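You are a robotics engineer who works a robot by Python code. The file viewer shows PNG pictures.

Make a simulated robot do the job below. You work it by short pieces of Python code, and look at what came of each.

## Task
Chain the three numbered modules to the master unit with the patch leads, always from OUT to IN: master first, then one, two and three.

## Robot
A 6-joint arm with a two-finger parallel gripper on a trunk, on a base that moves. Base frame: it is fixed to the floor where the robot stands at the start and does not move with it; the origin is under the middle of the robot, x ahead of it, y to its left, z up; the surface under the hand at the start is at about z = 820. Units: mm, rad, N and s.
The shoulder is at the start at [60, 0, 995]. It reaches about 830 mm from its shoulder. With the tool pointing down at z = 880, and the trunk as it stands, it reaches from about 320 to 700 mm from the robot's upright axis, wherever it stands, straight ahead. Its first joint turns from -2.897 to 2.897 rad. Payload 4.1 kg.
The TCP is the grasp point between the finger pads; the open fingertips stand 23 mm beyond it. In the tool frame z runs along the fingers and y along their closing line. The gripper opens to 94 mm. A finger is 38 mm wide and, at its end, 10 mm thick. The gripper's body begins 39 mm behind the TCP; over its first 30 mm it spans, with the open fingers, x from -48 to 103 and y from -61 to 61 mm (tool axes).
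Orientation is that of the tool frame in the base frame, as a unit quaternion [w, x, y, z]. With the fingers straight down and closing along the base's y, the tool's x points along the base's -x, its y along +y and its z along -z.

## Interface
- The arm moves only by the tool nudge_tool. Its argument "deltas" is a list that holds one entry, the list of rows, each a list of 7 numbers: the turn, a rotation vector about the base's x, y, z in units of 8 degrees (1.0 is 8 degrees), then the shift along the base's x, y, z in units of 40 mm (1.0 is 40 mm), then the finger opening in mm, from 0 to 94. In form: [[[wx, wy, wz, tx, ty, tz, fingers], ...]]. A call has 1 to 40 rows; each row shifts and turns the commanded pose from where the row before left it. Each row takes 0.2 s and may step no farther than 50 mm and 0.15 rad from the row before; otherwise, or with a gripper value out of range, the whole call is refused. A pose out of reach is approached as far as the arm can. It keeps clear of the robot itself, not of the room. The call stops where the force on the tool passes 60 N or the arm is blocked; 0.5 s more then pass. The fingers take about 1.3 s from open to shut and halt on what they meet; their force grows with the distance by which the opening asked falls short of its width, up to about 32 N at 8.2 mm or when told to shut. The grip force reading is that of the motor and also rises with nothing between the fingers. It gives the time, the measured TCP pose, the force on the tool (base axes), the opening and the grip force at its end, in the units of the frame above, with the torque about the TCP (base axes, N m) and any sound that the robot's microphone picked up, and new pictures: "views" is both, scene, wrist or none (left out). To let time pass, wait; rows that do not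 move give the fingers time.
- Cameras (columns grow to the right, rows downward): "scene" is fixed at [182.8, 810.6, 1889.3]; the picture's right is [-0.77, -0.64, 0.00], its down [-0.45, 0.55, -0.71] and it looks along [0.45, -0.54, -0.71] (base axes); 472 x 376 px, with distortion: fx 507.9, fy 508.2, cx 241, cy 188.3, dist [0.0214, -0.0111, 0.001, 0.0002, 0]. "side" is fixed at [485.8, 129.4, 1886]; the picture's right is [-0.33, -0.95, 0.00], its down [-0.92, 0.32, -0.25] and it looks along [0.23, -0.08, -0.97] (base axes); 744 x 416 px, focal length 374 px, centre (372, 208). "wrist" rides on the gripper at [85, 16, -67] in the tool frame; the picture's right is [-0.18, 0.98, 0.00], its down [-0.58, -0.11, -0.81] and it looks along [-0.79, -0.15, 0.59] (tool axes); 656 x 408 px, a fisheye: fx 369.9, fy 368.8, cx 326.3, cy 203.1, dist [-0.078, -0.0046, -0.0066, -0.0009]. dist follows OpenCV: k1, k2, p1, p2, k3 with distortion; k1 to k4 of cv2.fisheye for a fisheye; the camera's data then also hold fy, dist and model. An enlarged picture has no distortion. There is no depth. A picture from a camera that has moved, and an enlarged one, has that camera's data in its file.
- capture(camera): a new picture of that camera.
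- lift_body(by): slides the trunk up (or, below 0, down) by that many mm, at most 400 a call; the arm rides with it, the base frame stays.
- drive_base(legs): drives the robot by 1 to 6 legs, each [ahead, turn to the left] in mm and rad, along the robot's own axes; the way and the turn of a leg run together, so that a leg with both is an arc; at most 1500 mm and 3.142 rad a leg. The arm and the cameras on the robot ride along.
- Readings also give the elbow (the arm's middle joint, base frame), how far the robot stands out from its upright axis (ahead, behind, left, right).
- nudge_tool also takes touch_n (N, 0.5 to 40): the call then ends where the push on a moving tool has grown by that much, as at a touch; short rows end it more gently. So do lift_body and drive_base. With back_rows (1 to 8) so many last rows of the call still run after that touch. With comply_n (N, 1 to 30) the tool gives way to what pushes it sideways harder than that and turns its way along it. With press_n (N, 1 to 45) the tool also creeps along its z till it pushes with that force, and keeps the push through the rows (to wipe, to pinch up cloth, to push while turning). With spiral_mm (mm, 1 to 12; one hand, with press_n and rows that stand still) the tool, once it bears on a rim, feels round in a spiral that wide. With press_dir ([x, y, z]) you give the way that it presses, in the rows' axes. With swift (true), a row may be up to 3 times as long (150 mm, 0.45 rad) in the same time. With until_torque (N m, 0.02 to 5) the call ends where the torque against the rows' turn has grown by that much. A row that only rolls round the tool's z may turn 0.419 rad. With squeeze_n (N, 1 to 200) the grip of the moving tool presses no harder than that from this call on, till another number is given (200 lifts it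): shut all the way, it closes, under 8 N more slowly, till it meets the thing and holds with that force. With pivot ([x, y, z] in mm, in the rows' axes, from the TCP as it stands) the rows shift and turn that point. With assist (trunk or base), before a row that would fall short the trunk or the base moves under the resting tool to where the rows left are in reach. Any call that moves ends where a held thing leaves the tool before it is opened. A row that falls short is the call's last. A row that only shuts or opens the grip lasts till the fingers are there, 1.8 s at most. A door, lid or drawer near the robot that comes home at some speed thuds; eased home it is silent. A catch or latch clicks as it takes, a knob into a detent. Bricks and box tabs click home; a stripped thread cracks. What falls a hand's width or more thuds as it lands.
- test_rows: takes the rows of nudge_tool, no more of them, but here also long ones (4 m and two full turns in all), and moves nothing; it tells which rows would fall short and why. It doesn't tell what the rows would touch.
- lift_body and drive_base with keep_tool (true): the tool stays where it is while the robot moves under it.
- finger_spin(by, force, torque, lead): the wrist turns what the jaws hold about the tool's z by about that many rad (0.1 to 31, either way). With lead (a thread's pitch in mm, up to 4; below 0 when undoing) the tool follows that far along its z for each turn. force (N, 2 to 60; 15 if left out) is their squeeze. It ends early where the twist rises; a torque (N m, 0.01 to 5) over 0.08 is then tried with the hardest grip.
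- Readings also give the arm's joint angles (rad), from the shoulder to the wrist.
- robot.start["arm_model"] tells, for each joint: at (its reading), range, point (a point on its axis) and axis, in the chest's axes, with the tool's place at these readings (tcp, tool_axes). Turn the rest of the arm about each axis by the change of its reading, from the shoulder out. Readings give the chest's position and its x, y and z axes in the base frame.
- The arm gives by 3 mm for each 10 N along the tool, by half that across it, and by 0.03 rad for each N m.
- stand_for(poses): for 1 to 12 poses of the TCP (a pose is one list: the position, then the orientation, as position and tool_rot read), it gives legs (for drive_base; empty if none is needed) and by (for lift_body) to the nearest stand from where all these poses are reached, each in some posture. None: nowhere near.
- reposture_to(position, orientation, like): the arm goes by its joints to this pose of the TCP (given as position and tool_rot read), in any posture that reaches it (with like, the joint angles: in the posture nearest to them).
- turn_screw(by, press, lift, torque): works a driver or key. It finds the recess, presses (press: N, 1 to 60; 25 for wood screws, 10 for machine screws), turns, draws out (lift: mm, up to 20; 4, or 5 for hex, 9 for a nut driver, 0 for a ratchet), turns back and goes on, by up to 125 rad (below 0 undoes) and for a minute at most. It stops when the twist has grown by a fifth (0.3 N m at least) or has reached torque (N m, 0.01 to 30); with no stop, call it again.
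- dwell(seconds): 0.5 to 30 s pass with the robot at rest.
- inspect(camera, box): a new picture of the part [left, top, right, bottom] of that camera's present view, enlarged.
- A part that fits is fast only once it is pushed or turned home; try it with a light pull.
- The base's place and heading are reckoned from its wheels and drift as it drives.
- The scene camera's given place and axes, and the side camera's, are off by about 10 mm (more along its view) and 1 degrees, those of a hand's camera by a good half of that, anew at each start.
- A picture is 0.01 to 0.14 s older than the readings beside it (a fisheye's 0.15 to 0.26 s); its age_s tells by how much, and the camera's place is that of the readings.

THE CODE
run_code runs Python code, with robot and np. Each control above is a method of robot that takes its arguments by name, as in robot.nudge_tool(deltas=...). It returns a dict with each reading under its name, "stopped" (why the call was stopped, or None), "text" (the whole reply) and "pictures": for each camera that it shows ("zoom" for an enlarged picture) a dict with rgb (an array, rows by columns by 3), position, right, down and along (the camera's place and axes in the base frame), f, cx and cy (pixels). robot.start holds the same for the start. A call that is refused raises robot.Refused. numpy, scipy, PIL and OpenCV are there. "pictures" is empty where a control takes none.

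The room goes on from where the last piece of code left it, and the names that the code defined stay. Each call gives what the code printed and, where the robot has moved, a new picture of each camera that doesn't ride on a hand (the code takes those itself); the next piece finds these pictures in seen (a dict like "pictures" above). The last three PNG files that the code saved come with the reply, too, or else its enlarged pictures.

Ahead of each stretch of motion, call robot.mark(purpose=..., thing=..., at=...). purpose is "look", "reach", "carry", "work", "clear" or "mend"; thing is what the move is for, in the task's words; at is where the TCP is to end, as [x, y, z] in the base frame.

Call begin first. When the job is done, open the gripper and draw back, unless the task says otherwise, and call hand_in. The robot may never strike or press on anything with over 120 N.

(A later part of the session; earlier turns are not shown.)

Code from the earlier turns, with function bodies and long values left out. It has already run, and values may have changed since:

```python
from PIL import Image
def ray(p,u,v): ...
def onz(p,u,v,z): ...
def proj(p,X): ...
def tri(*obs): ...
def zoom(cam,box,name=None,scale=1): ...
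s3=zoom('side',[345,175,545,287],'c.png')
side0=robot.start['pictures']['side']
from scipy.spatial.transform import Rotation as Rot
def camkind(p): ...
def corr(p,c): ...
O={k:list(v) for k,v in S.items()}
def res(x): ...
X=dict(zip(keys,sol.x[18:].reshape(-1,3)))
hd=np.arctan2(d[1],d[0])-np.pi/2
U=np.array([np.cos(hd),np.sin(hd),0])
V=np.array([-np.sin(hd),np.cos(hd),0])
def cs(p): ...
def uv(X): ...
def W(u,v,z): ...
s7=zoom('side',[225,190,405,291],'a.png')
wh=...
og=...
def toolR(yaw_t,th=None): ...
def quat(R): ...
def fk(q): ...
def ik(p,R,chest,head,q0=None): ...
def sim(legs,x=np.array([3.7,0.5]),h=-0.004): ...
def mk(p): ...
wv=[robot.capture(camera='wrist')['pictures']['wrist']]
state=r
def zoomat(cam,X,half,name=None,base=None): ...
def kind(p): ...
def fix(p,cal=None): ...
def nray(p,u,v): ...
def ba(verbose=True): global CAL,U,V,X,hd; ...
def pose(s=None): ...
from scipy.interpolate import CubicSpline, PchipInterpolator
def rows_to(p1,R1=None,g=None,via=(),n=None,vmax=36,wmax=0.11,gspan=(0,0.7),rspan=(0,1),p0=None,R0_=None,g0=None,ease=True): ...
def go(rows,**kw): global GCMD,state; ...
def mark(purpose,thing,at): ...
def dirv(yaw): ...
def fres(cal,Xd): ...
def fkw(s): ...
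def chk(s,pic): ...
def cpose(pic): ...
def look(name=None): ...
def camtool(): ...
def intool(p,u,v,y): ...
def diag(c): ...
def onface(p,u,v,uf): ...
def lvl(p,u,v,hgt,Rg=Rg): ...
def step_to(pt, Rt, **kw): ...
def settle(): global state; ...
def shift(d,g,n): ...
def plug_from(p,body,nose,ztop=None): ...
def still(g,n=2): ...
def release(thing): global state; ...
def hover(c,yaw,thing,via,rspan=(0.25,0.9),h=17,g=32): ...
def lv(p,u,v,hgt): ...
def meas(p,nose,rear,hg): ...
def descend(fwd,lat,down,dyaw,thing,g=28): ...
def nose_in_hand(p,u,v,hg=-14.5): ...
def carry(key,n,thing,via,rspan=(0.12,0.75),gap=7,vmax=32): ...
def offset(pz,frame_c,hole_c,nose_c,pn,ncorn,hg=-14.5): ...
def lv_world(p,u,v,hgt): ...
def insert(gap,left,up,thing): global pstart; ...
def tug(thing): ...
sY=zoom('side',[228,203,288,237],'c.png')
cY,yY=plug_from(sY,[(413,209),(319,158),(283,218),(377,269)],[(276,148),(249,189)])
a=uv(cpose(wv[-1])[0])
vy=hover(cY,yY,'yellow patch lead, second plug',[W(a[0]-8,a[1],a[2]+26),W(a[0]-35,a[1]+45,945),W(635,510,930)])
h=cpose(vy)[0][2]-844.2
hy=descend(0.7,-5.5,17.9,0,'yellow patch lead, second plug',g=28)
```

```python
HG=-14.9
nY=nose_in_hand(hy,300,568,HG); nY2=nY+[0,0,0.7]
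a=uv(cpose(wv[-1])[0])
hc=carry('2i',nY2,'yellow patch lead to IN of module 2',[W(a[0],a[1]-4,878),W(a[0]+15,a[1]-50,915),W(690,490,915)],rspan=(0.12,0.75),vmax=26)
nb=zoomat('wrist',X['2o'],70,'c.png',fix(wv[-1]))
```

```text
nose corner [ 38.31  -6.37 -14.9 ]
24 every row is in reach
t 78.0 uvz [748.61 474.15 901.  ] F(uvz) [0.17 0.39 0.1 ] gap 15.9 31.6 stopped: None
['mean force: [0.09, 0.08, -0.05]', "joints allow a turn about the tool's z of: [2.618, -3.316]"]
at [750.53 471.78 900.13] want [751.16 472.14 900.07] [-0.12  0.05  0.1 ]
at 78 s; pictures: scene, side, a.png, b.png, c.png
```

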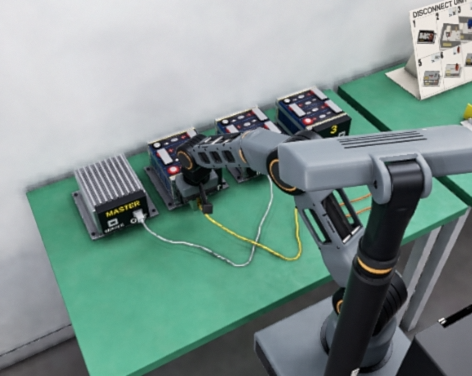

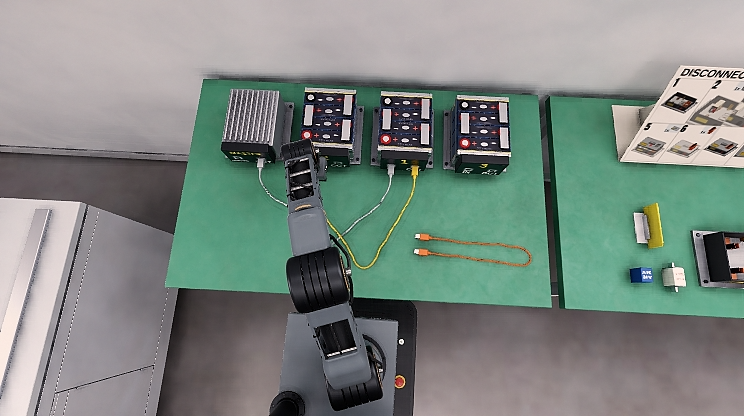

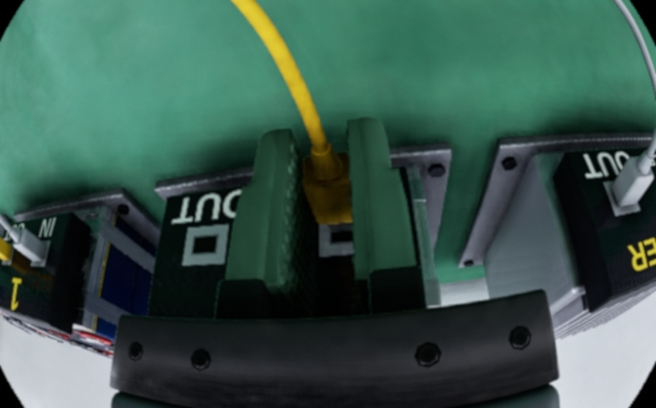

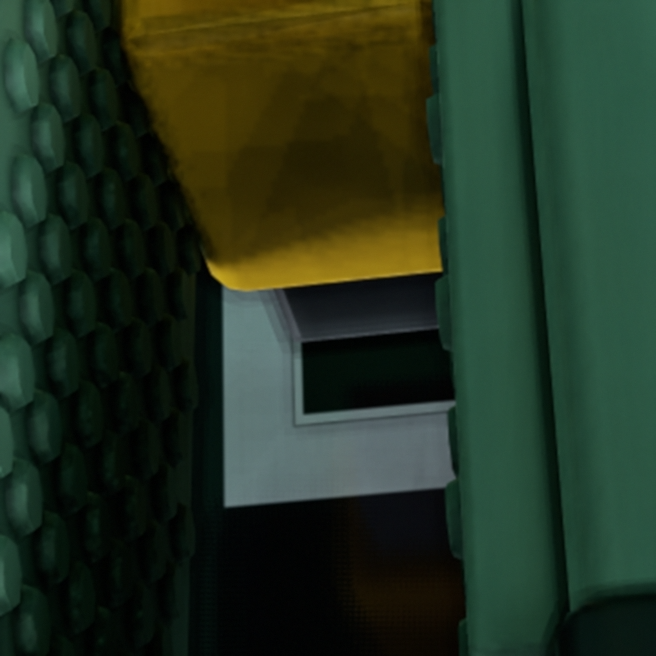

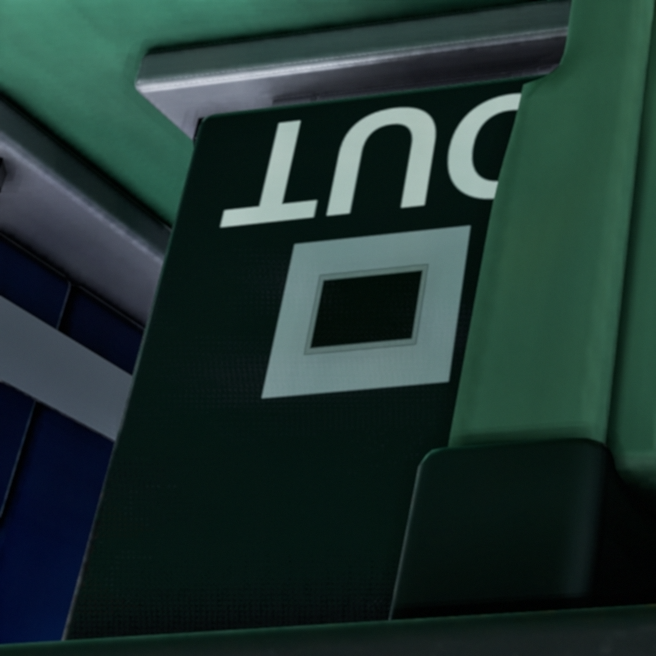

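```python
c2o=[(295,243),(471,225),(449,382),(261,399)]
d=offset(hc,(224,508),(305,413),(297,342),nb,c2o,hg=HG)
```

```text
face [798.5 797.5 797.4] frame [797.71 459.24 892.02] hole [797.71 464.69 885.87] nose [788.77 465.69 885.23] neighbour [797.71 402.7  881.53] => gap, left, up [ 8.95 -0.3   0.09]
at 78 s; pictures: none, as the robot has not moved
```

```python
ok=insert(9.2,-0.5,-0.6,'yellow patch lead into IN of module 2'); print(ok)
if ok: tug('yellow patch lead at IN of module 2')
look('a.png'); zoom('wrist',[270,140,400,270],'b.png')
sO=zoom('side',[400,228,460,262],'c.png')
```

```text
t 79.6 uvz [765.74 473.29 899.1 ] F(uvz) [-4.62  0.06  0.  ] gap 15.8 32.0 stopped: None
["joints allow a turn about the tool's z of: [2.618, -3.316]"]
travel [17.13 -0.86 -1.9 ]
t 81.1 uvz [772.12 472.83 899.9 ] F(uvz) [-14.54  -2.01   0.  ] gap 15.8 32.1 stopped: None
['mean force: [-9.35, 3.37, 0.77]', "joints allow a turn about the tool's z of: [2.618, -3.316]", 'heard: snap']
travel [23.51 -1.31 -1.1 ]
True
t 82.2 uvz [771.71 472.78 899.4 ] F(uvz) [ 7.77 -1.   -0.6 ] gap 15.8 32.1 stopped: None
['mean force: [6.86, -3.04, -0.9]', "joints allow a turn about the tool's z of: [2.618, -3.316]"]
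moved [-0.41 -0.05 -0.5 ] pull [ 7.49 -0.4  -0.9 ]
at 82 s; pictures: scene, side, a.png, b.png, c.png
```

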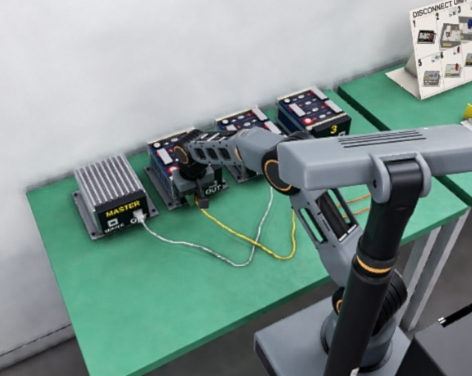

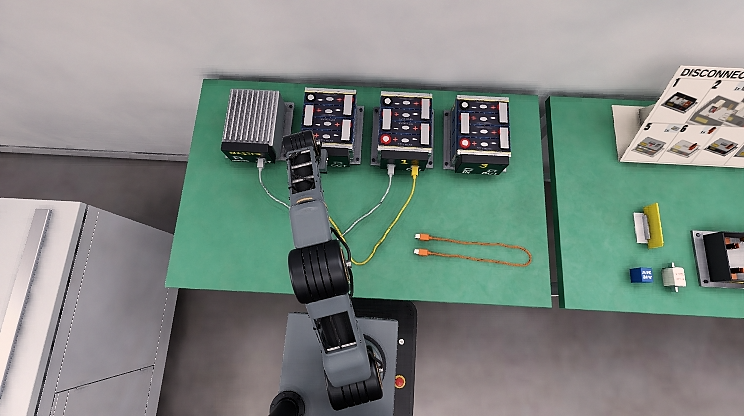

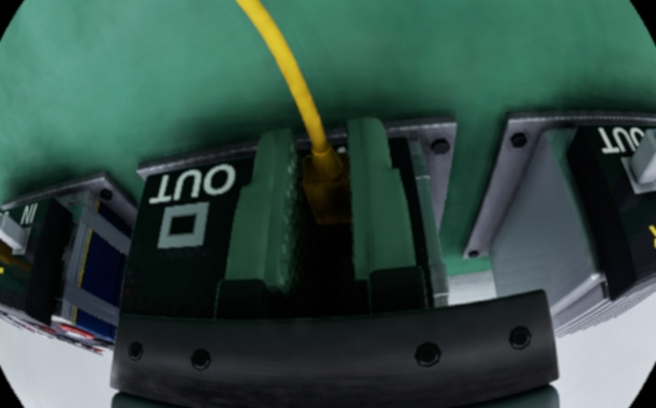

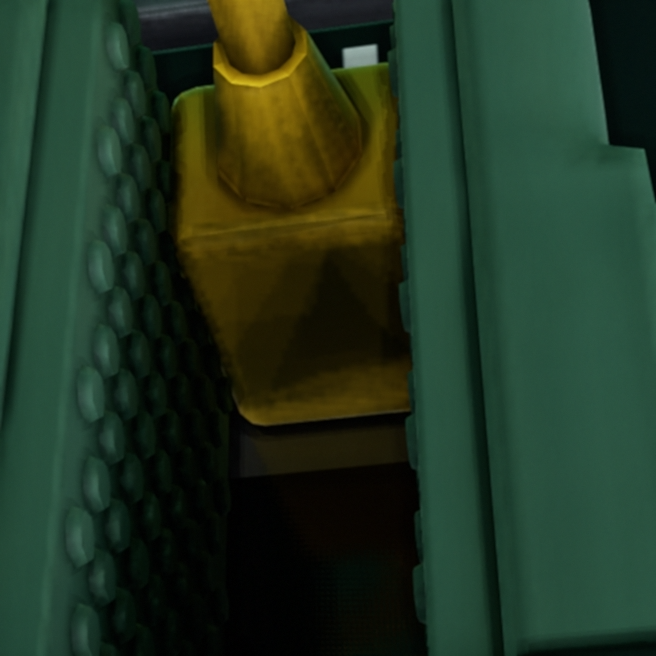

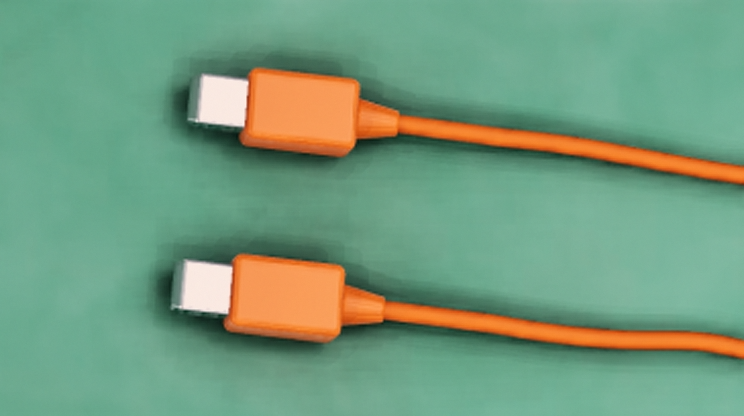

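```python
from scipy.optimize import minimize
import time
def trace(p,pts): return np.array([uv(onz(fix(p),*c,821.5))[:2] for c in pts])
ye=[(197,100),(240,140),(290,188),(330,215),(370,246),(408,272),(430,298),(462,324),(478,350),(480,378),(468,398),(445,403),(420,390),(395,370),(350,325),(300,280),(262,243),(235,213),(205,192),(152,147)]
def resamp(Q,n=30):
    s=np.r_[0,np.cumsum(np.linalg.norm(np.diff(Q,axis=0),axis=1))]; f=CubicSpline(s,Q); D=f(np.linspace(0,s[-1],600)); L=np.r_[0,np.cumsum(np.linalg.norm(np.diff(D,axis=0),axis=1))]
    t=np.linspace(0,L[-1],n+1); return np.c_[np.interp(t,L,D[:,0]),np.interp(t,L,D[:,1])]
LW,LO,LY=[resamp(trace(p,t)) for p,t in ((s3,wh),(s3,og),(s7,ye))]
class Rod:
    def __init__(s,Q,yaw0,yaw1):
        # nodes: plug0 nose-side, relief0 ... relief1, plug1 centre, plug1 front
        d=lambda y:np.array([np.cos(y),np.sin(y)])
        s.P=np.vstack([Q[0]+d(yaw0)*24,Q,Q[-1]+d(yaw1)*24]); e=np.diff(s.P,axis=0); s.l=np.linalg.norm(e,axis=1); s.th=np.unwrap(np.arctan2(e[:,1],e[:,0])); s.k0=np.diff(s.th)
    def flip(s):
        s.P=s.P[::-1].copy(); s.l=s.l[::-1].copy(); s.th=s.th[::-1]+np.pi; s.k0=-s.k0[::-1]
    def move(s,path,EI,Fp,lift=170,step=12,pin=None):
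        # path: (u,v,yaw deg) of the held plug's centre
        arc=np.r_[0,np.cumsum(s.l)]; fr=np.full(len(s.P),20.); fr[-1]=Fp; fr[arc<lift]=0; fr[np.argmax(arc>=lift)]+=lift*.4
        y0=(s.th[0]+np.pi+np.pi)%(2*np.pi)-np.pi; off=s.th[0]-y0
        W_=np.array([[*s.P[0],y0]]+[[a,b,np.radians(c)] for a,b,c in path]); hist=[]
        for A,B in zip(W_[:-1],W_[1:]):
            n=max(1,int(np.ceil(max(np.linalg.norm(B[:2]-A[:2])/step,abs(B[2]-A[2])/.1))))
            for i in range(1,n+1):
                g=A+(B-A)*i/n; t0=g[2]+off; Pp=s.P
                def E(x):
                    th=np.r_[t0,x]; e=s.l[:,None]*np.c_[np.cos(th),np.sin(th)]; P=np.vstack([g[:2],g[:2]+np.cumsum(e,0)]); D=P-Pp; m=np.sqrt((D*D).sum(1)+.04)
                    k=np.diff(th)-s.k0; en=.5*EI/20*(k@k)+fr@m+Fp*8*np.sqrt((th[-1]-s.th[-1])**2+1e-4)
                    G=fr[:,None]*D/m[:,None]; Cc=np.cumsum(G[::-1],0)[::-1][1:]; gr=-Cc[:,0]*e[:,1]+Cc[:,1]*e[:,0]
                    gr[1:]+=EI/20*k; gr[:-1]-=EI/20*k; gr[-1]+=Fp*8*(th[-1]-s.th[-1])/np.sqrt((th[-1]-s.th[-1])**2+1e-4)
                    E.P=P; return en/1e4,gr[1:]/1e4
                r_=minimize(E,s.th[1:],jac=True,method='BFGS',options=dict(maxiter=150,gtol=1e-3)); E(r_.x); s.th=np.r_[t0,r_.x]; s.P=E.P; hist.append(s.P)
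        return np.array(hist)
    def out(s): return 'free plug',s.P[-1].round(0),round(float((np.degrees(s.th[-1])+180)%360-180)),'apex',s.P[16].round(0)
print('seen white apex',trace(side0,[(311,257)]),'B (664,180) -68; yellow apex',trace(side0,[(355,269)]),'B (626,633) 65')
t=time.time()
for EI in (3e5,1e6,3e6):
  for Fp in (100,400):
    w=Rod(LW,np.radians(-78),np.radians(-78)); w.move([(733,60,-76),(715,125,-62),(712,400,0),(724,590,0),(785,625,0)],EI,Fp,step=20)
    y=Rod(LY,np.radians(54),np.radians(54)); y.move([(665,548,36),(683,330,0),(711,205,0),(765,183,0)],EI,Fp,step=20)
    print(EI,Fp,w.out(),y.out(),round(time.time()-t))
```

```text
seen white apex [[530.69 466.58]] B (664,180) -68; yellow apex [[503.43 339.16]] B (626,633) 65
300000.0 100 ('free plug', array([695.,  48.]), -78, 'apex', array([623., 363.])) ('free plug', array([627., 637.]), 54, 'apex', array([498., 353.])) 1
300000.0 400 ('free plug', array([697.,  39.]), -78, 'apex', array([636., 356.])) ('free plug', array([628., 637.]), 54, 'apex', array([498., 354.])) 2
1000000.0 100 ('free plug', array([690.,  81.]), -72, 'apex', array([589., 386.])) ('free plug', array([625., 635.]), 55, 'apex', array([494., 346.])) 3
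1000000.0 400 ('free plug', array([694.,  51.]), -75, 'apex', array([623., 365.])) ('free plug', array([627., 637.]), 55, 'apex', array([495., 348.])) 4
3000000.0 100 ('free plug', array([643., 257.]), -55, 'apex', array([481., 533.])) ('free plug', array([607., 601.]), 68, 'apex', array([475., 312.])) 5
3000000.0 400 ('free plug', array([674., 115.]), -71, 'apex', array([558., 413.])) ('free plug', array([626., 634.]), 66, 'apex', array([494., 344.])) 7
at 82 s; pictures: none, as the robot has not moved
```

```python
from PIL import ImageDraw
PAR=[(2e6,130),(3e6,240),(5e6,450)]
for EI,Fp in PAR:
    w=Rod(LW,np.radians(-78),np.radians(-78)); w.move([(733,60,-76),(715,125,-62),(712,400,0),(724,590,0),(785,625,0)],EI,Fp,step=20); print(w.out())
WH=trace(side0,[(261,170),(263,182),(288,207),(314,248),(322,249),(350,227),(383,196),(391,175)]); YE=trace(side0,[(415,175),(412,192),(385,228),(363,262),(352,261),(335,228),(320,175)])
def draw(im,ox,oy,H,title):
    d=ImageDraw.Draw(im); T=lambda p:(ox+(560-p[1])*.42,oy+(840-p[0])*.42)
    d.line([T((422,560)),T((422,-195)),T((840,-195))],fill='green'); d.line([T((796,560)),T((796,-70))],fill='black')
    d.line([T(p) for p in WH if p[1]<560],fill='gray'); d.line([T(p) for p in YE],fill='gold')
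    for h in H[::8]: d.line([T(p) for p in h],fill=(255,200,170))
    d.line([T(p) for p in H[-1]],fill='red',width=2); d.line([T(h[-1]) for h in H],fill='blue',width=2); d.text((ox+5,oy+2),title,fill='black')
paths={'direct':[(570,175,75),(660,330,25),(720,400,0),(785,404,0)],'near':[(530,200,80),(490,330,70),(560,430,30),(720,410,0),(785,404,0)],
 'earlyturn':[(560,170,40),(580,260,-20),(660,370,-20),(730,404,0),(785,404,0)],'left':[(560,300,86),(580,430,60),(720,410,0),(785,404,0)]}
im=Image.new('RGB',(1320,720),'white')
for j,(nm,pa) in enumerate(paths.items()):
    for i,(EI,Fp) in enumerate(PAR):
        o=Rod(LO,np.radians(86),np.radians(86)); o.flip(); H=o.move(pa,EI,Fp); print(nm,EI,o.out(),'min u',H[:,:,0].min().round(0)); draw(im,330*j,240*i,H,nm)
im.save('a.png')
```

```text
('free plug', array([656., 203.]), -54, 'apex', array([502., 484.]))
('free plug', array([651., 191.]), -62, 'apex', array([506., 477.]))
('free plug', array([658., 156.]), -71, 'apex', array([527., 447.]))
direct 2000000.0 ('free plug', array([767., 218.]), 23, 'apex', array([494., 288.])) min u 468.0
direct 3000000.0 ('free plug', array([747., 232.]), 14, 'apex', array([478., 333.])) min u 447.0
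direct 5000000.0 ('free plug', array([705., 228.]), -16, 'apex', array([471., 415.])) min u 409.0
near 2000000.0 ('free plug', array([699., 171.]), -7, 'apex', array([473., 356.])) min u 386.0
near 3000000.0 ('free plug', array([665., 184.]), -23, 'apex', array([470., 412.])) min u 352.0
near 5000000.0 ('free plug', array([633., 174.]), -48, 'apex', array([474., 441.])) min u 321.0
earlyturn 2000000.0 ('free plug', array([702., 155.]), -10, 'apex', array([475., 345.])) min u 393.0
earlyturn 3000000.0 ('free plug', array([656., 166.]), -30, 'apex', array([470., 406.])) min u 353.0
earlyturn 5000000.0 ('free plug', array([616., 153.]), -55, 'apex', array([472., 431.])) min u 308.0
left 2000000.0 ('free plug', array([745., 209.]), 15, 'apex', array([483., 316.])) min u 439.0
left 3000000.0 ('free plug', array([723., 227.]), 5, 'apex', array([472., 366.])) min u 415.0
left 5000000.0 ('free plug', array([685., 230.]), -21, 'apex', array([473., 441.])) min u 380.0
at 82 s; pictures: a.png
```

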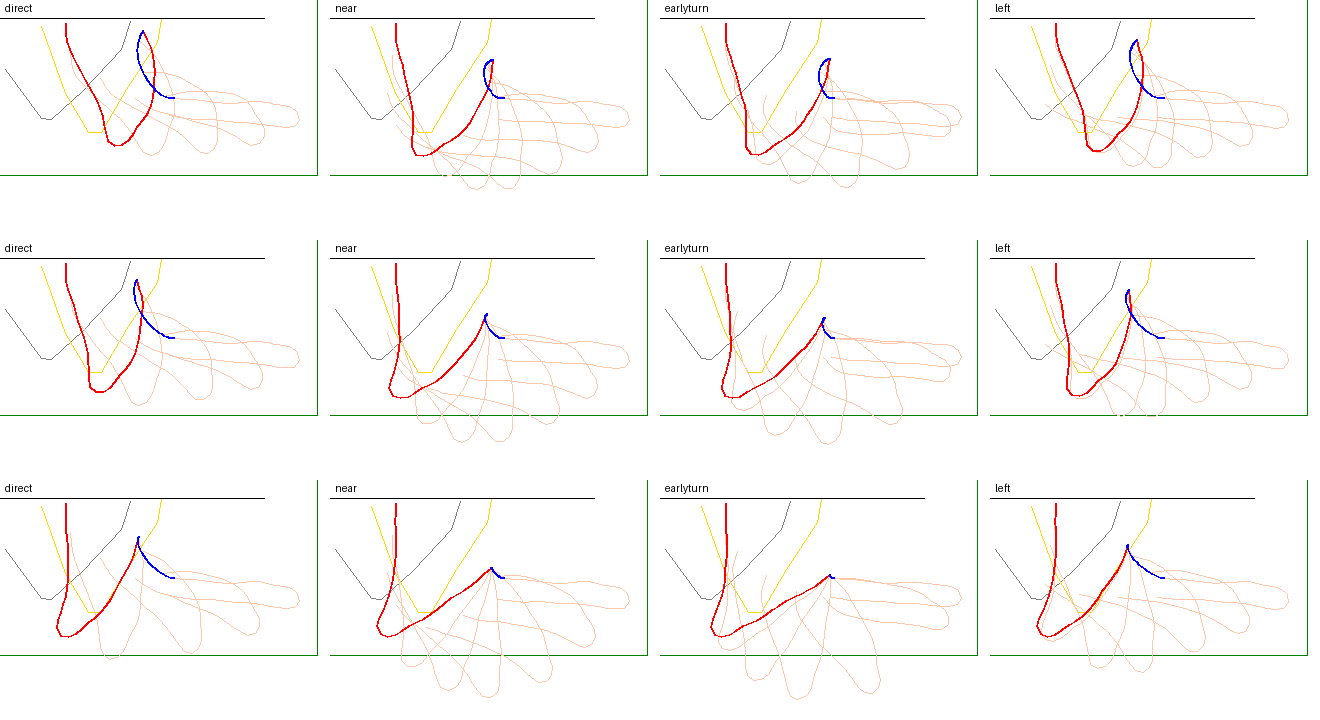

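```python
paths={'e1':[(555,165,40),(550,220,-10),(590,310,-30),(670,385,-15),(730,404,0),(785,404,0)],
'e2':[(560,165,30),(575,200,-30),(620,290,-45),(680,380,-25),(730,404,0),(785,404,0)],
'e3':[(545,165,45),(530,210,0),(560,310,-10),(650,390,0),(730,404,0),(785,404,0)],
'e4':[(560,160,30),(590,200,-20),(650,290,-40),(700,380,-20),(735,404,0),(785,404,0)]}
im=Image.new('RGB',(1320,780),'white')
def dseg(p,Q):
    return min(np.linalg.norm(p-(a+np.clip((p-a)@(b-a)/((b-a)@(b-a)),0,1)*(b-a))) for a,b in zip(Q[:-1],Q[1:]))
for j,(nm,pa) in enumerate(paths.items()):
    for i,(EI,Fp) in enumerate(PAR):
        o=Rod(LO,np.radians(86),np.radians(86)); o.flip(); H=o.move(pa,EI,Fp); print(nm,EI,o.out(),'min u',H[:,:,0].min().round(0),'to yellow',round(dseg(o.P[-1],YE)),round(min(dseg(h[-1],YE) for h in H))); draw(im,330*j,260*i,H,nm)
im.save('a.png')
```

```text
e1 2000000.0 ('free plug', array([686., 148.]), -15, 'apex', array([473., 356.])) min u 375.0 to yellow 60 51
e1 3000000.0 ('free plug', array([639., 159.]), -36, 'apex', array([471., 414.])) min u 332.0 to yellow 76 75
e1 5000000.0 ('free plug', array([609., 148.]), -57, 'apex', array([472., 430.])) min u 299.0 to yellow 102 102
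e2 2000000.0 ('free plug', array([696., 150.]), -13, 'apex', array([475., 348.])) min u 387.0 to yellow 53 46
e2 3000000.0 ('free plug', array([648., 159.]), -34, 'apex', array([470., 407.])) min u 346.0 to yellow 71 69
e2 5000000.0 ('free plug', array([610., 148.]), -57, 'apex', array([472., 430.])) min u 304.0 to yellow 102 101
e3 2000000.0 ('free plug', array([681., 142.]), -18, 'apex', array([473., 356.])) min u 369.0 to yellow 67 58
e3 3000000.0 ('free plug', array([634., 154.]), -39, 'apex', array([471., 414.])) min u 326.0 to yellow 83 81
e3 5000000.0 ('free plug', array([608., 147.]), -57, 'apex', array([472., 429.])) min u 296.0 to yellow 103 103
e4 2000000.0 ('free plug', array([713., 152.]), -8, 'apex', array([478., 333.])) min u 406.0 to yellow 41 35
e4 3000000.0 ('free plug', array([669., 160.]), -28, 'apex', array([470., 392.])) min u 367.0 to yellow 59 57
e4 5000000.0 ('free plug', array([614., 149.]), -56, 'apex', array([472., 428.])) min u 317.0 to yellow 98 98
at 82 s; pictures: a.png
```

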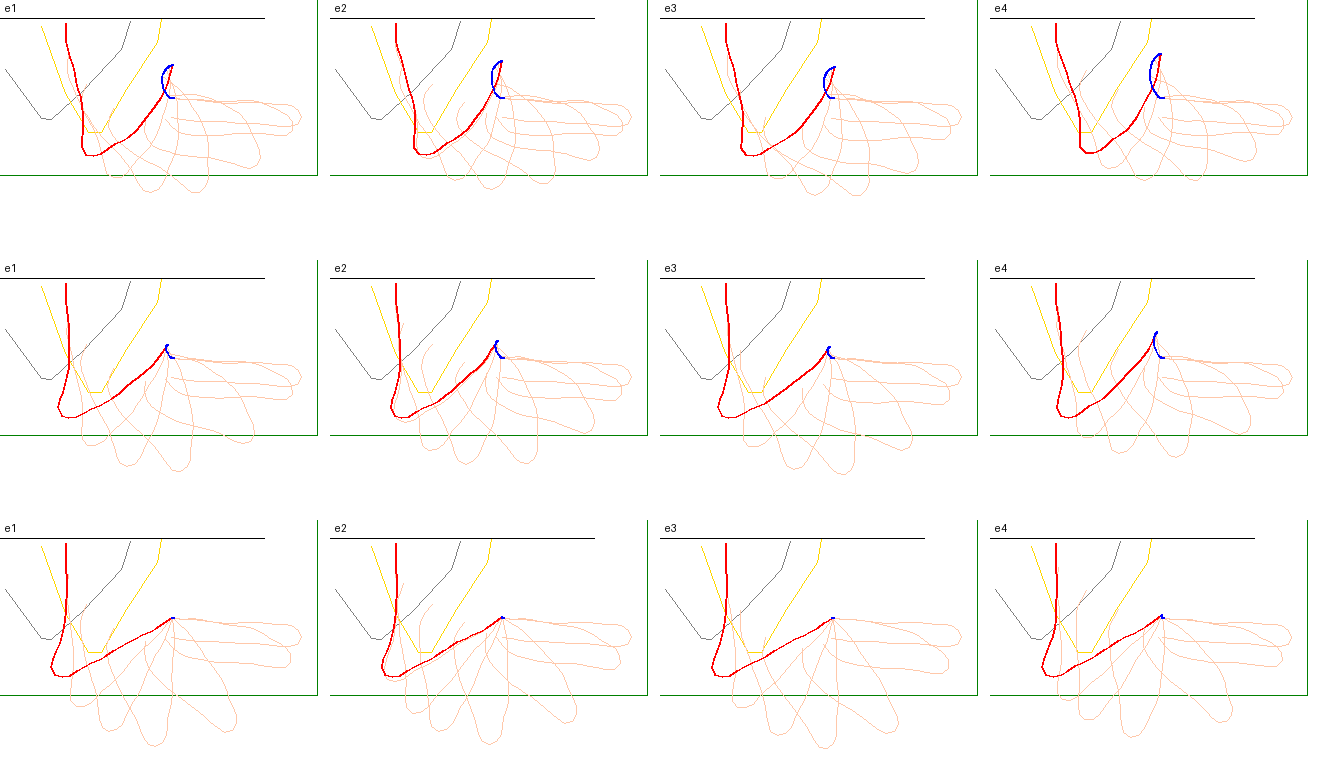

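```python
t1=zoom('scene',[235,290,335,370],'a.png',2); t2=zoom('side',[275,290,435,380],'b.png')
sc=robot.capture(camera='scene')['pictures']['scene']; sd=robot.capture(camera='side')['pictures']['side']
Xt,e=tri((fix(sc),254,334),(fix(sd),288,314)); print(uv(Xt),e)
```

```text
[372.32 515.17 826.23] [0.9, 0.9]
at 82 s; pictures: a.png, b.png
```

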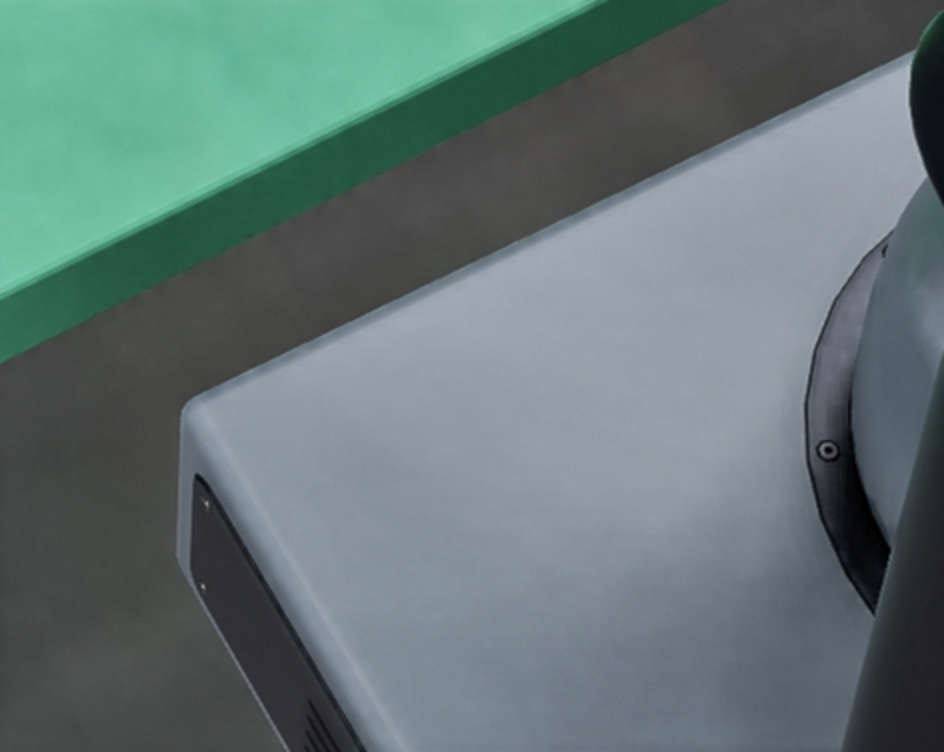

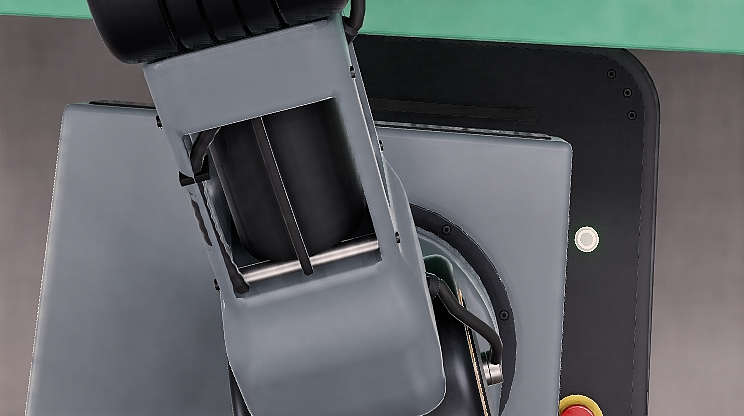

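```python
for pa in ([(552,160,50),(545,200,0),(580,310,-8),(665,388,-3),(730,404,0),(785,404,0)],):
    for EI,Fp in PAR:
        o=Rod(LO,np.radians(86),np.radians(86)); o.flip(); H=o.move(pa,EI,Fp); Q=H.reshape(-1,2); print(o.out(),'min u',Q[:,0].min().round(0),Q[Q[:,1]>205,0].min().round(0),'to yellow',round(dseg(o.P[-1],YE)))
O['2o'].append((nb,*diag(c2o))); ba(False); print(hd,[(k,uv(X[k])) for k in ('2o','3i')])
cO,yO=plug_from(sO,[(345,265),(235,253),(230,317),(341,330)],[(182,259),(176,307)])
release('yellow patch lead at IN of module 2')
a=uv(cpose(wv[-1])[0])
vo=hover(cO,yO,'orange patch lead, first plug',[W(a[0]-8,a[1],a[2]+26),W(a[0]-40,a[1]-35,945),W(590,210,930)],rspan=(0.2,0.92))
```

```text
('free plug', array([692., 145.]), -14, 'apex', array([474., 349.])) min u 381.0 393.0 to yellow 58
('free plug', array([645., 156.]), -35, 'apex', array([470., 408.])) min u 340.0 345.0 to yellow 75
('free plug', array([609., 147.]), -57, 'apex', array([472., 429.])) min u 301.0 307.0 to yellow 102
-0.3642034637135949 [('2o', array([796.37, 403.64, 881.83])), ('3i', array([796.31,  30.87, 881.85]))]
centre [560.89 148.77 832.3 ] yaw 86.5 87.9 len 25.7 25.0
t 83.8 uvz [771.83 473.59 899.8 ] F(uvz) [-0.21 -0.29 -0.7 ] gap 31.7 0.1 stopped: None
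['mean force: [0.04, -0.34, 0.14]', "joints allow a turn about the tool's z of: [2.618, -3.316]"]
28 every row is in reach
t 89.5 uvz [556.26 138.75 861.8 ] F(uvz) [1.13 0.11 0.9 ] gap 31.7 0.0 stopped: None
['mean force: [-0.3, 0.16, 0.65]', "joints allow a turn about the tool's z of: [5.061, -0.698]"]
at [556.99 136.39 862.21] want [560.33 137.28 861.2 ]
at 90 s; pictures: scene, side, a.png, b.png
```

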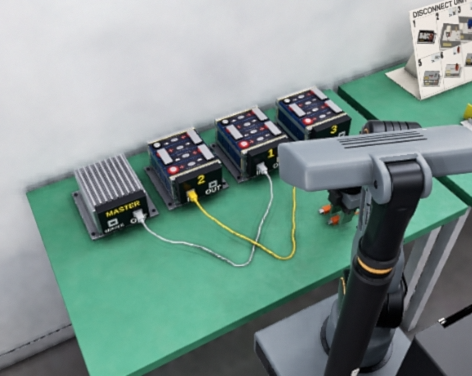

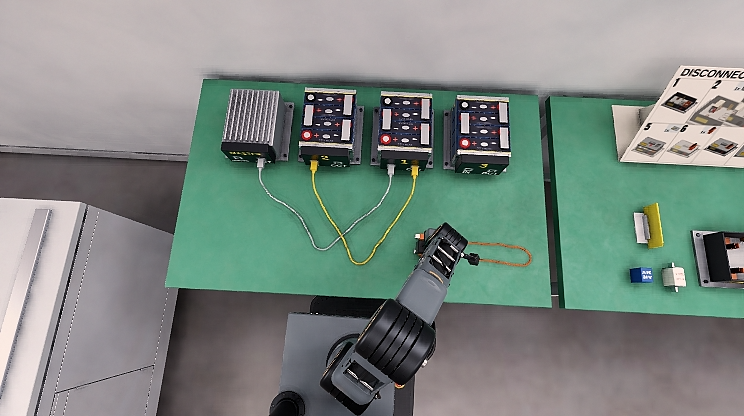

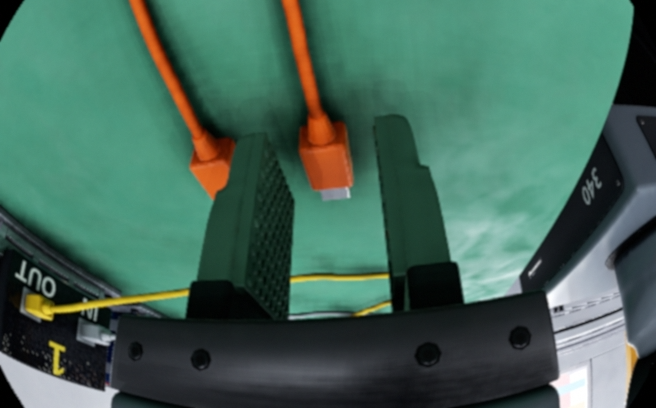

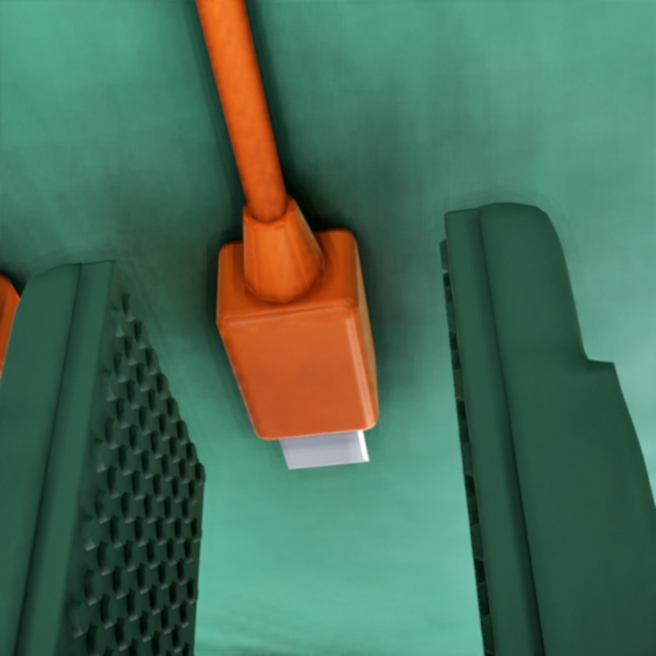

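```python
h=cpose(vo)[0][2]-844.2
for dh in (-1,1,0): N,B=meas(vo,[(288,469),(369,462)],[(217,323),(358,306)],-14.5-h+dh)
print(uv(cpose(vo)[0]),uv(pose()[0]),uv(fkw(state)[0]))
N,B=meas(vo,[(288,469),(369,462)],[(217,323),(358,306)],-14.5-h+0.3)
dy=np.degrees(np.arctan2((N-B)[1],(N-B)[0])); assert abs(dy)<4 and abs(N[0]-36)<8 and abs(N[1])<6
ho=descend(N[0]-36,N[1]-36*np.radians(dy)-0.3,h-0.3,dy,'orange patch lead, first plug',g=28)
```

```text
hg -33.5 nose [ 42.    -3.62 -33.51] w 12.27 rear [  4.18  -2.93 -31.41] w 17.26 len 37.83 yaw -1.0 -2.0
hg -31.5 nose [ 38.87  -3.19 -31.51] w 12.0 rear [  1.85  -2.51 -29.41] w 16.86 len 37.03 yaw -1.1 -2.0
hg -32.5 nose [ 40.43  -3.41 -32.51] w 12.13 rear [  3.01  -2.72 -30.41] w 17.06 len 37.43 yaw -1.1 -2.0
[556.99 136.39 862.21] [556.26 138.75 861.8 ] [557.33 139.26 861.25]
hg -32.2 nose [ 39.97  -3.34 -32.21] w 12.09 rear [  2.66  -2.66 -30.11] w 17.0 len 37.31 yaw -1.1 -2.0
t 90.8 uvz [559.7  142.09 845.3 ] F(uvz) [ 0.02  0.22 -0.2 ] gap 27.9 0.0 stopped: None
["joints allow a turn about the tool's z of: [5.061, -0.698]"]
t 91.6 uvz [559.66 142.18 845.3 ] F(uvz) [0.32 0.01 0.3 ] gap 16.0 31.9 stopped: None
['mean force: [0.1, -0.06, 0.1]', "joints allow a turn about the tool's z of: [5.061, -0.698]"]
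[561.32 140.58 844.29] [560.15 140.21 844.5 ]
at 92 s; pictures: scene, side, a.png, b.png
```

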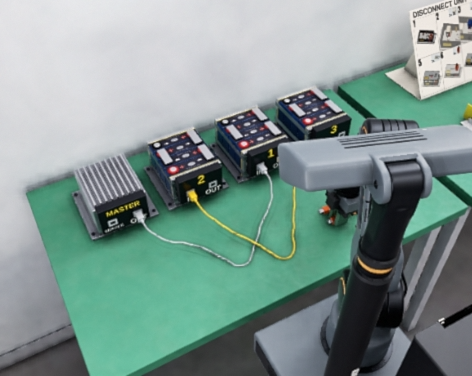

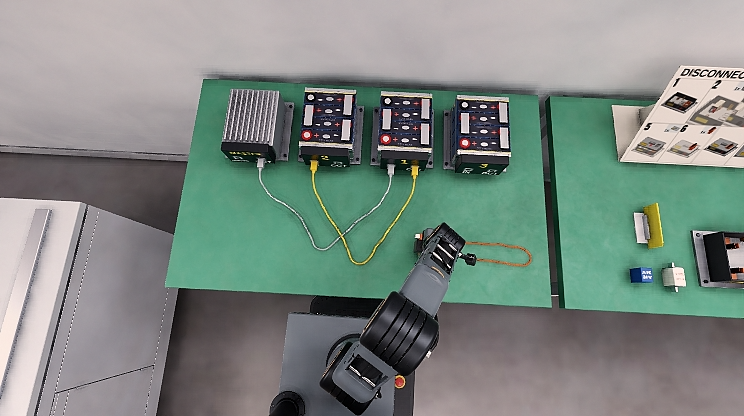

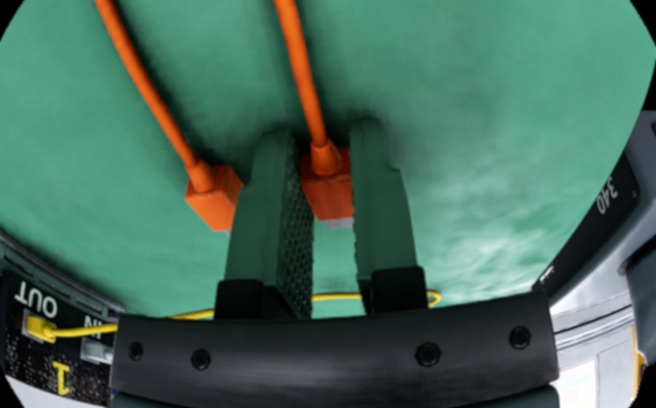

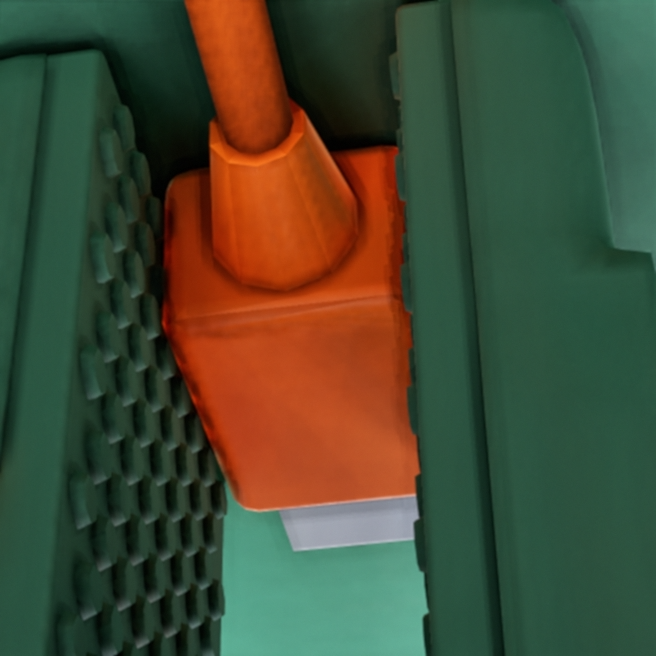

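```python
HG=-15.0
nO=nose_in_hand(ho,294,551,HG)
def keyed(keys,g):
    K=np.array(keys,float); n=int(K[-1,0])
    K=np.vstack([np.r_[-1,K[0,1:]],K,np.r_[n+1,K[-1,1:]]]); D=PchipInterpolator(K[:,0],K[:,1:])(np.arange(n+1)); d=np.diff(D,axis=0)
    return [[0,0,float(e[3]/8),*[float(a) for a in W(*e[:3])/40],g] for e in d]
pc,Rc=cpose(wv[-1]); a=uv(pc); f=-Rc[:,0]; y0=np.degrees(np.arctan2(f@V,f@U))
s=uv(X['2o']); e=[s[0]-nO[0]-7,s[1]-(nO[1]+6.05),s[2]-nO[2]-0.7+4.05]
keys=[(0,*a,y0),(3,a[0],a[1]+1,875,y0-6),(9,545,155,903,44),(16,534,205,917,2),(21,570,310,922,-4),(25,655,388,918,-1),(29,e[0]-16,e[1],e[2]+2,0),(31,*e,0)]
rows=keyed(keys,0)+still(0); R_=np.array(rows); print(np.abs(R_[:,2]).max()*8,np.linalg.norm(R_[:,3:6],axis=1).max()*40)
t=robot.test_rows(deltas=[rows])['text']; print(t); assert 'every row' in t
mark('carry','orange patch lead to OUT of module 2',W(*e)); go(rows); look('a.png')
pc,Rc=cpose(wv[-1]); print('at',uv(pc),'want',np.array(e),np.degrees(Rot.from_matrix(toolR(0)@Rc.T).as_rotvec()))
hc=zoom('wrist',[295,190,375,270],'b.png'); nb=zoom('wrist',[425,160,565,300],'c.png')
```

```text
nose corner [ 35.66  -6.43 -15.  ]
7.329508190030584 32.172344210463145
every row is in reach
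t 98.3 uvz [751.84 404.76 899.1 ] F(uvz) [-0.35  0.08 -0.2 ] gap 15.9 31.7 stopped: None
['mean force: [-0.12, 0.11, 0.28]', "joints allow a turn about the tool's z of: [2.793, -3.142]"]
at [752.58 403.54 899.83] want [753.72 404.02 900.18] [-0.19  0.09 -0.36]
at 98 s; pictures: scene, side, a.png, b.png, c.png
```

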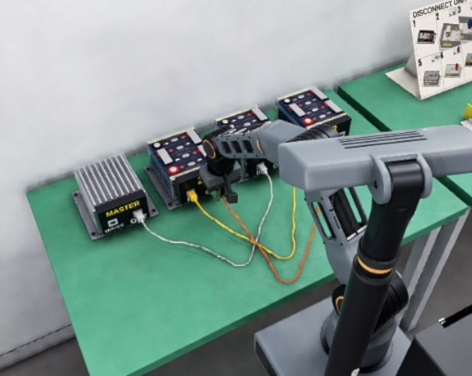

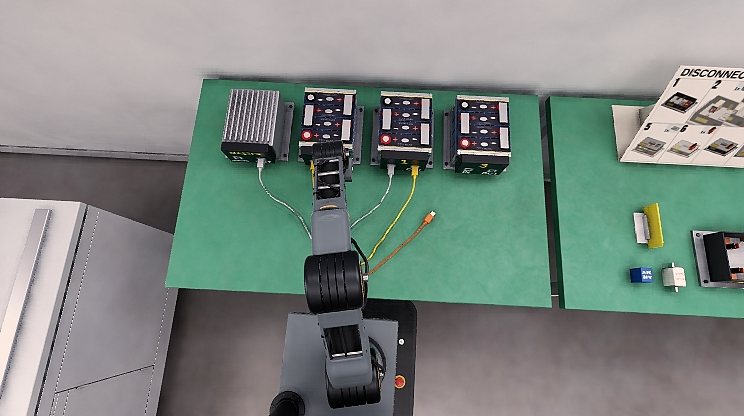

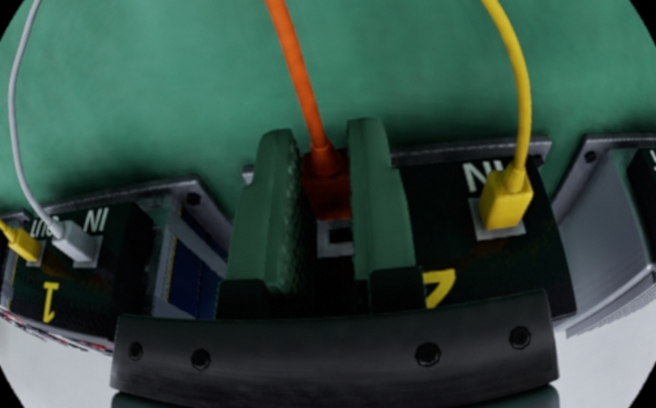

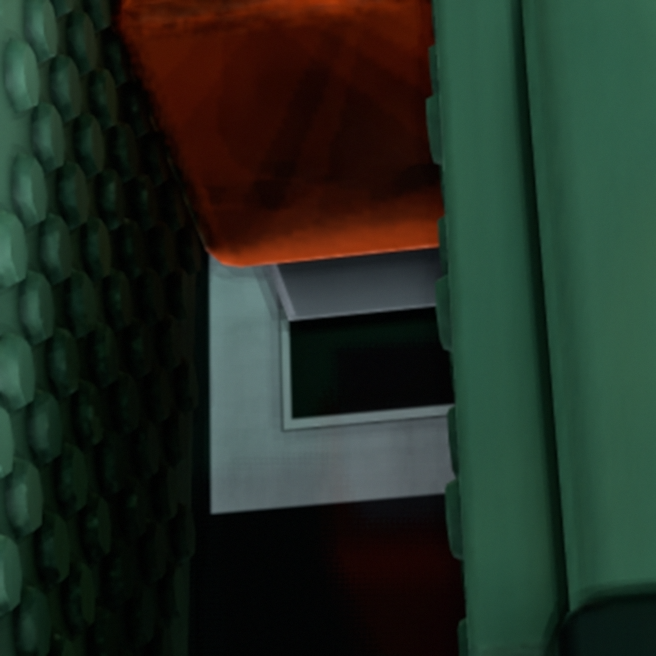

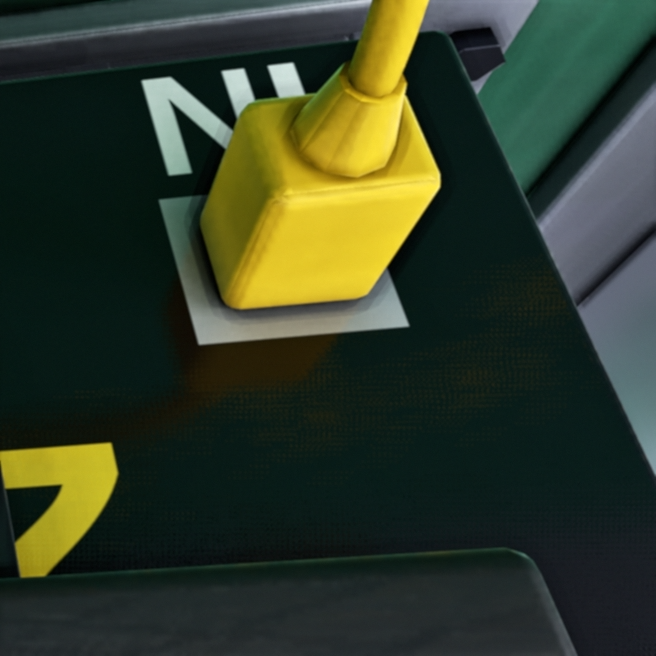

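```python
cc=[(158,200),(410,326),(198,345)]
b0,b2,b3=[onface(nb,*c,797) for c in cc]; hid=tuple(proj(fix(nb),b0+b2-b3)[0])
d=offset(hc,(211,515),(292,417),(290,321),nb,[cc[0],hid,cc[1],cc[2]],hg=HG)
```

```text
face [795.9 797.7 796.3] frame [796.47 391.16 893.59] hole [796.47 396.47 887.37] nose [788.19 397.76 884.83] neighbour [796.47 471.68 883.1 ] => gap, left, up [ 8.28 -0.59  1.99]
at 98 s; pictures: none, as the robot has not moved
```

```python
ok=insert(8.8,-0.7,1.3,'orange patch lead into OUT of module 2'); print(ok)
if ok: tug('orange patch lead at OUT of module 2')
look('a.png'); zoom('wrist',[270,140,400,270],'b.png')
sO=zoom('side',[398,200,458,234],'c.png')
```

```text
t 99.8 uvz [767.4  404.91 901.  ] F(uvz) [-5.79  0.04 -1.1 ] gap 15.9 31.7 stopped: None
["joints allow a turn about the tool's z of: [2.793, -3.142]"]
travel [15.57  0.15  1.9 ]
t 101.3 uvz [773.47 405.83 901.8 ] F(uvz) [-16.08  -0.78  -0.5 ] gap 15.9 31.6 stopped: None
['mean force: [-10.21, 3.04, -0.62]', "joints allow a turn about the tool's z of: [2.793, -3.142]", 'heard: snap']
travel [21.64  1.08  2.7 ]
True
t 102.3 uvz [773.   405.12 900.8 ] F(uvz) [ 3.78 -2.62 -3.1 ] gap 15.9 32.7 stopped: None
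['mean force: [2.27, -2.57, -2.69]', "joints allow a turn about the tool's z of: [2.793, -3.142]"]
moved [-0.48 -0.72 -1.  ] pull [ 3.04 -1.59 -2.69]
at 102 s; pictures: scene, side, a.png, b.png, c.png
```

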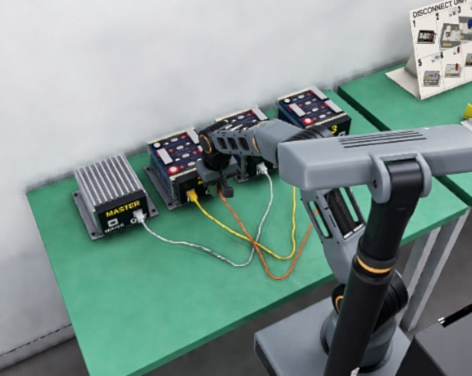

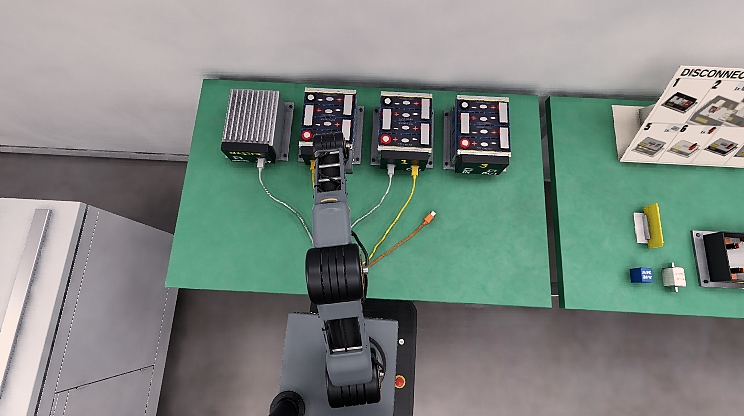

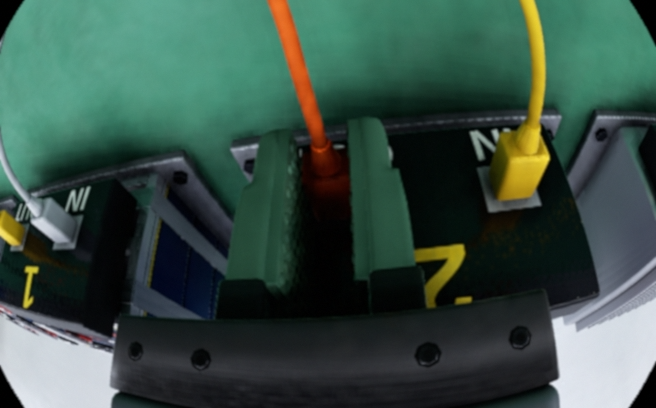

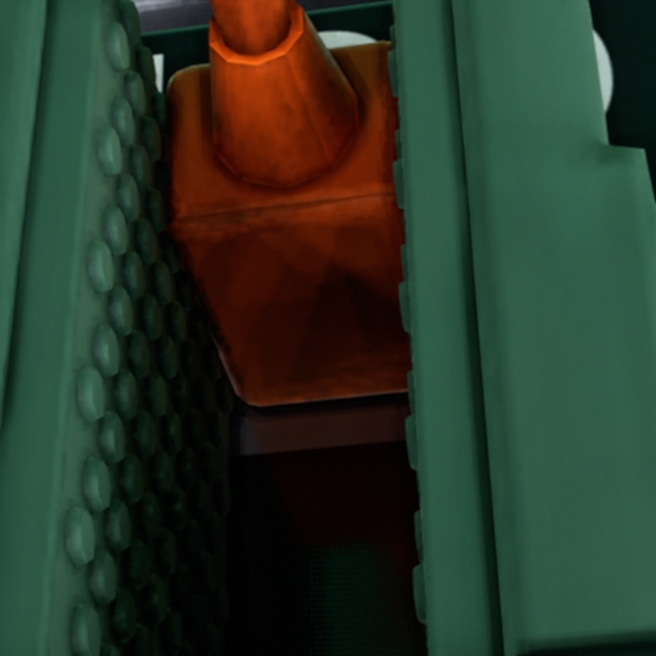

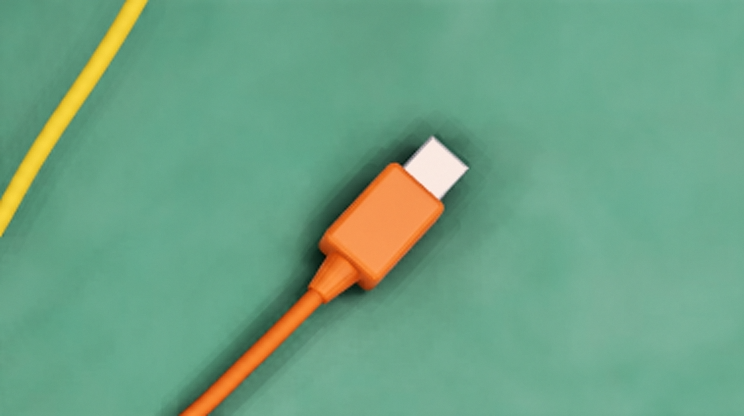

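```python
cO,yO=plug_from(sO,[(322,236),(395,160),(446,205),(373,281)],[(432,136),(469,168)])
release('orange patch lead at OUT of module 2')
a=uv(cpose(wv[-1])[0])
vo=hover(cO,yO,'orange patch lead, second plug',[W(a[0]-8,a[1],a[2]+26),W(a[0]-35,a[1]-40,945),W(665,195,930)],rspan=(0.25,0.9))
```

```text
centre [659.88 133.64 832.3 ] yaw -41.3 -41.4 len 25.8 24.1
t 103.7 uvz [772.33 406.58 901.1 ] F(uvz) [-0.18  0.47 -0.9 ] gap 31.8 0.0 stopped: None
['mean force: [0.48, -0.95, -0.05]', "joints allow a turn about the tool's z of: [2.793, -3.142]"]
16 every row is in reach
t 107.0 uvz [648.46 142.53 862.4 ] F(uvz) [0.08 0.35 0.1 ] gap 31.8 0.0 stopped: None
['mean force: [0.3, 0.29, -0.06]', "joints allow a turn about the tool's z of: [2.618, -3.316]"]
at [650.55 141.34 862.59] want [651.24 141.23 861.2 ]
at 107 s; pictures: scene, side, a.png, b.png
```

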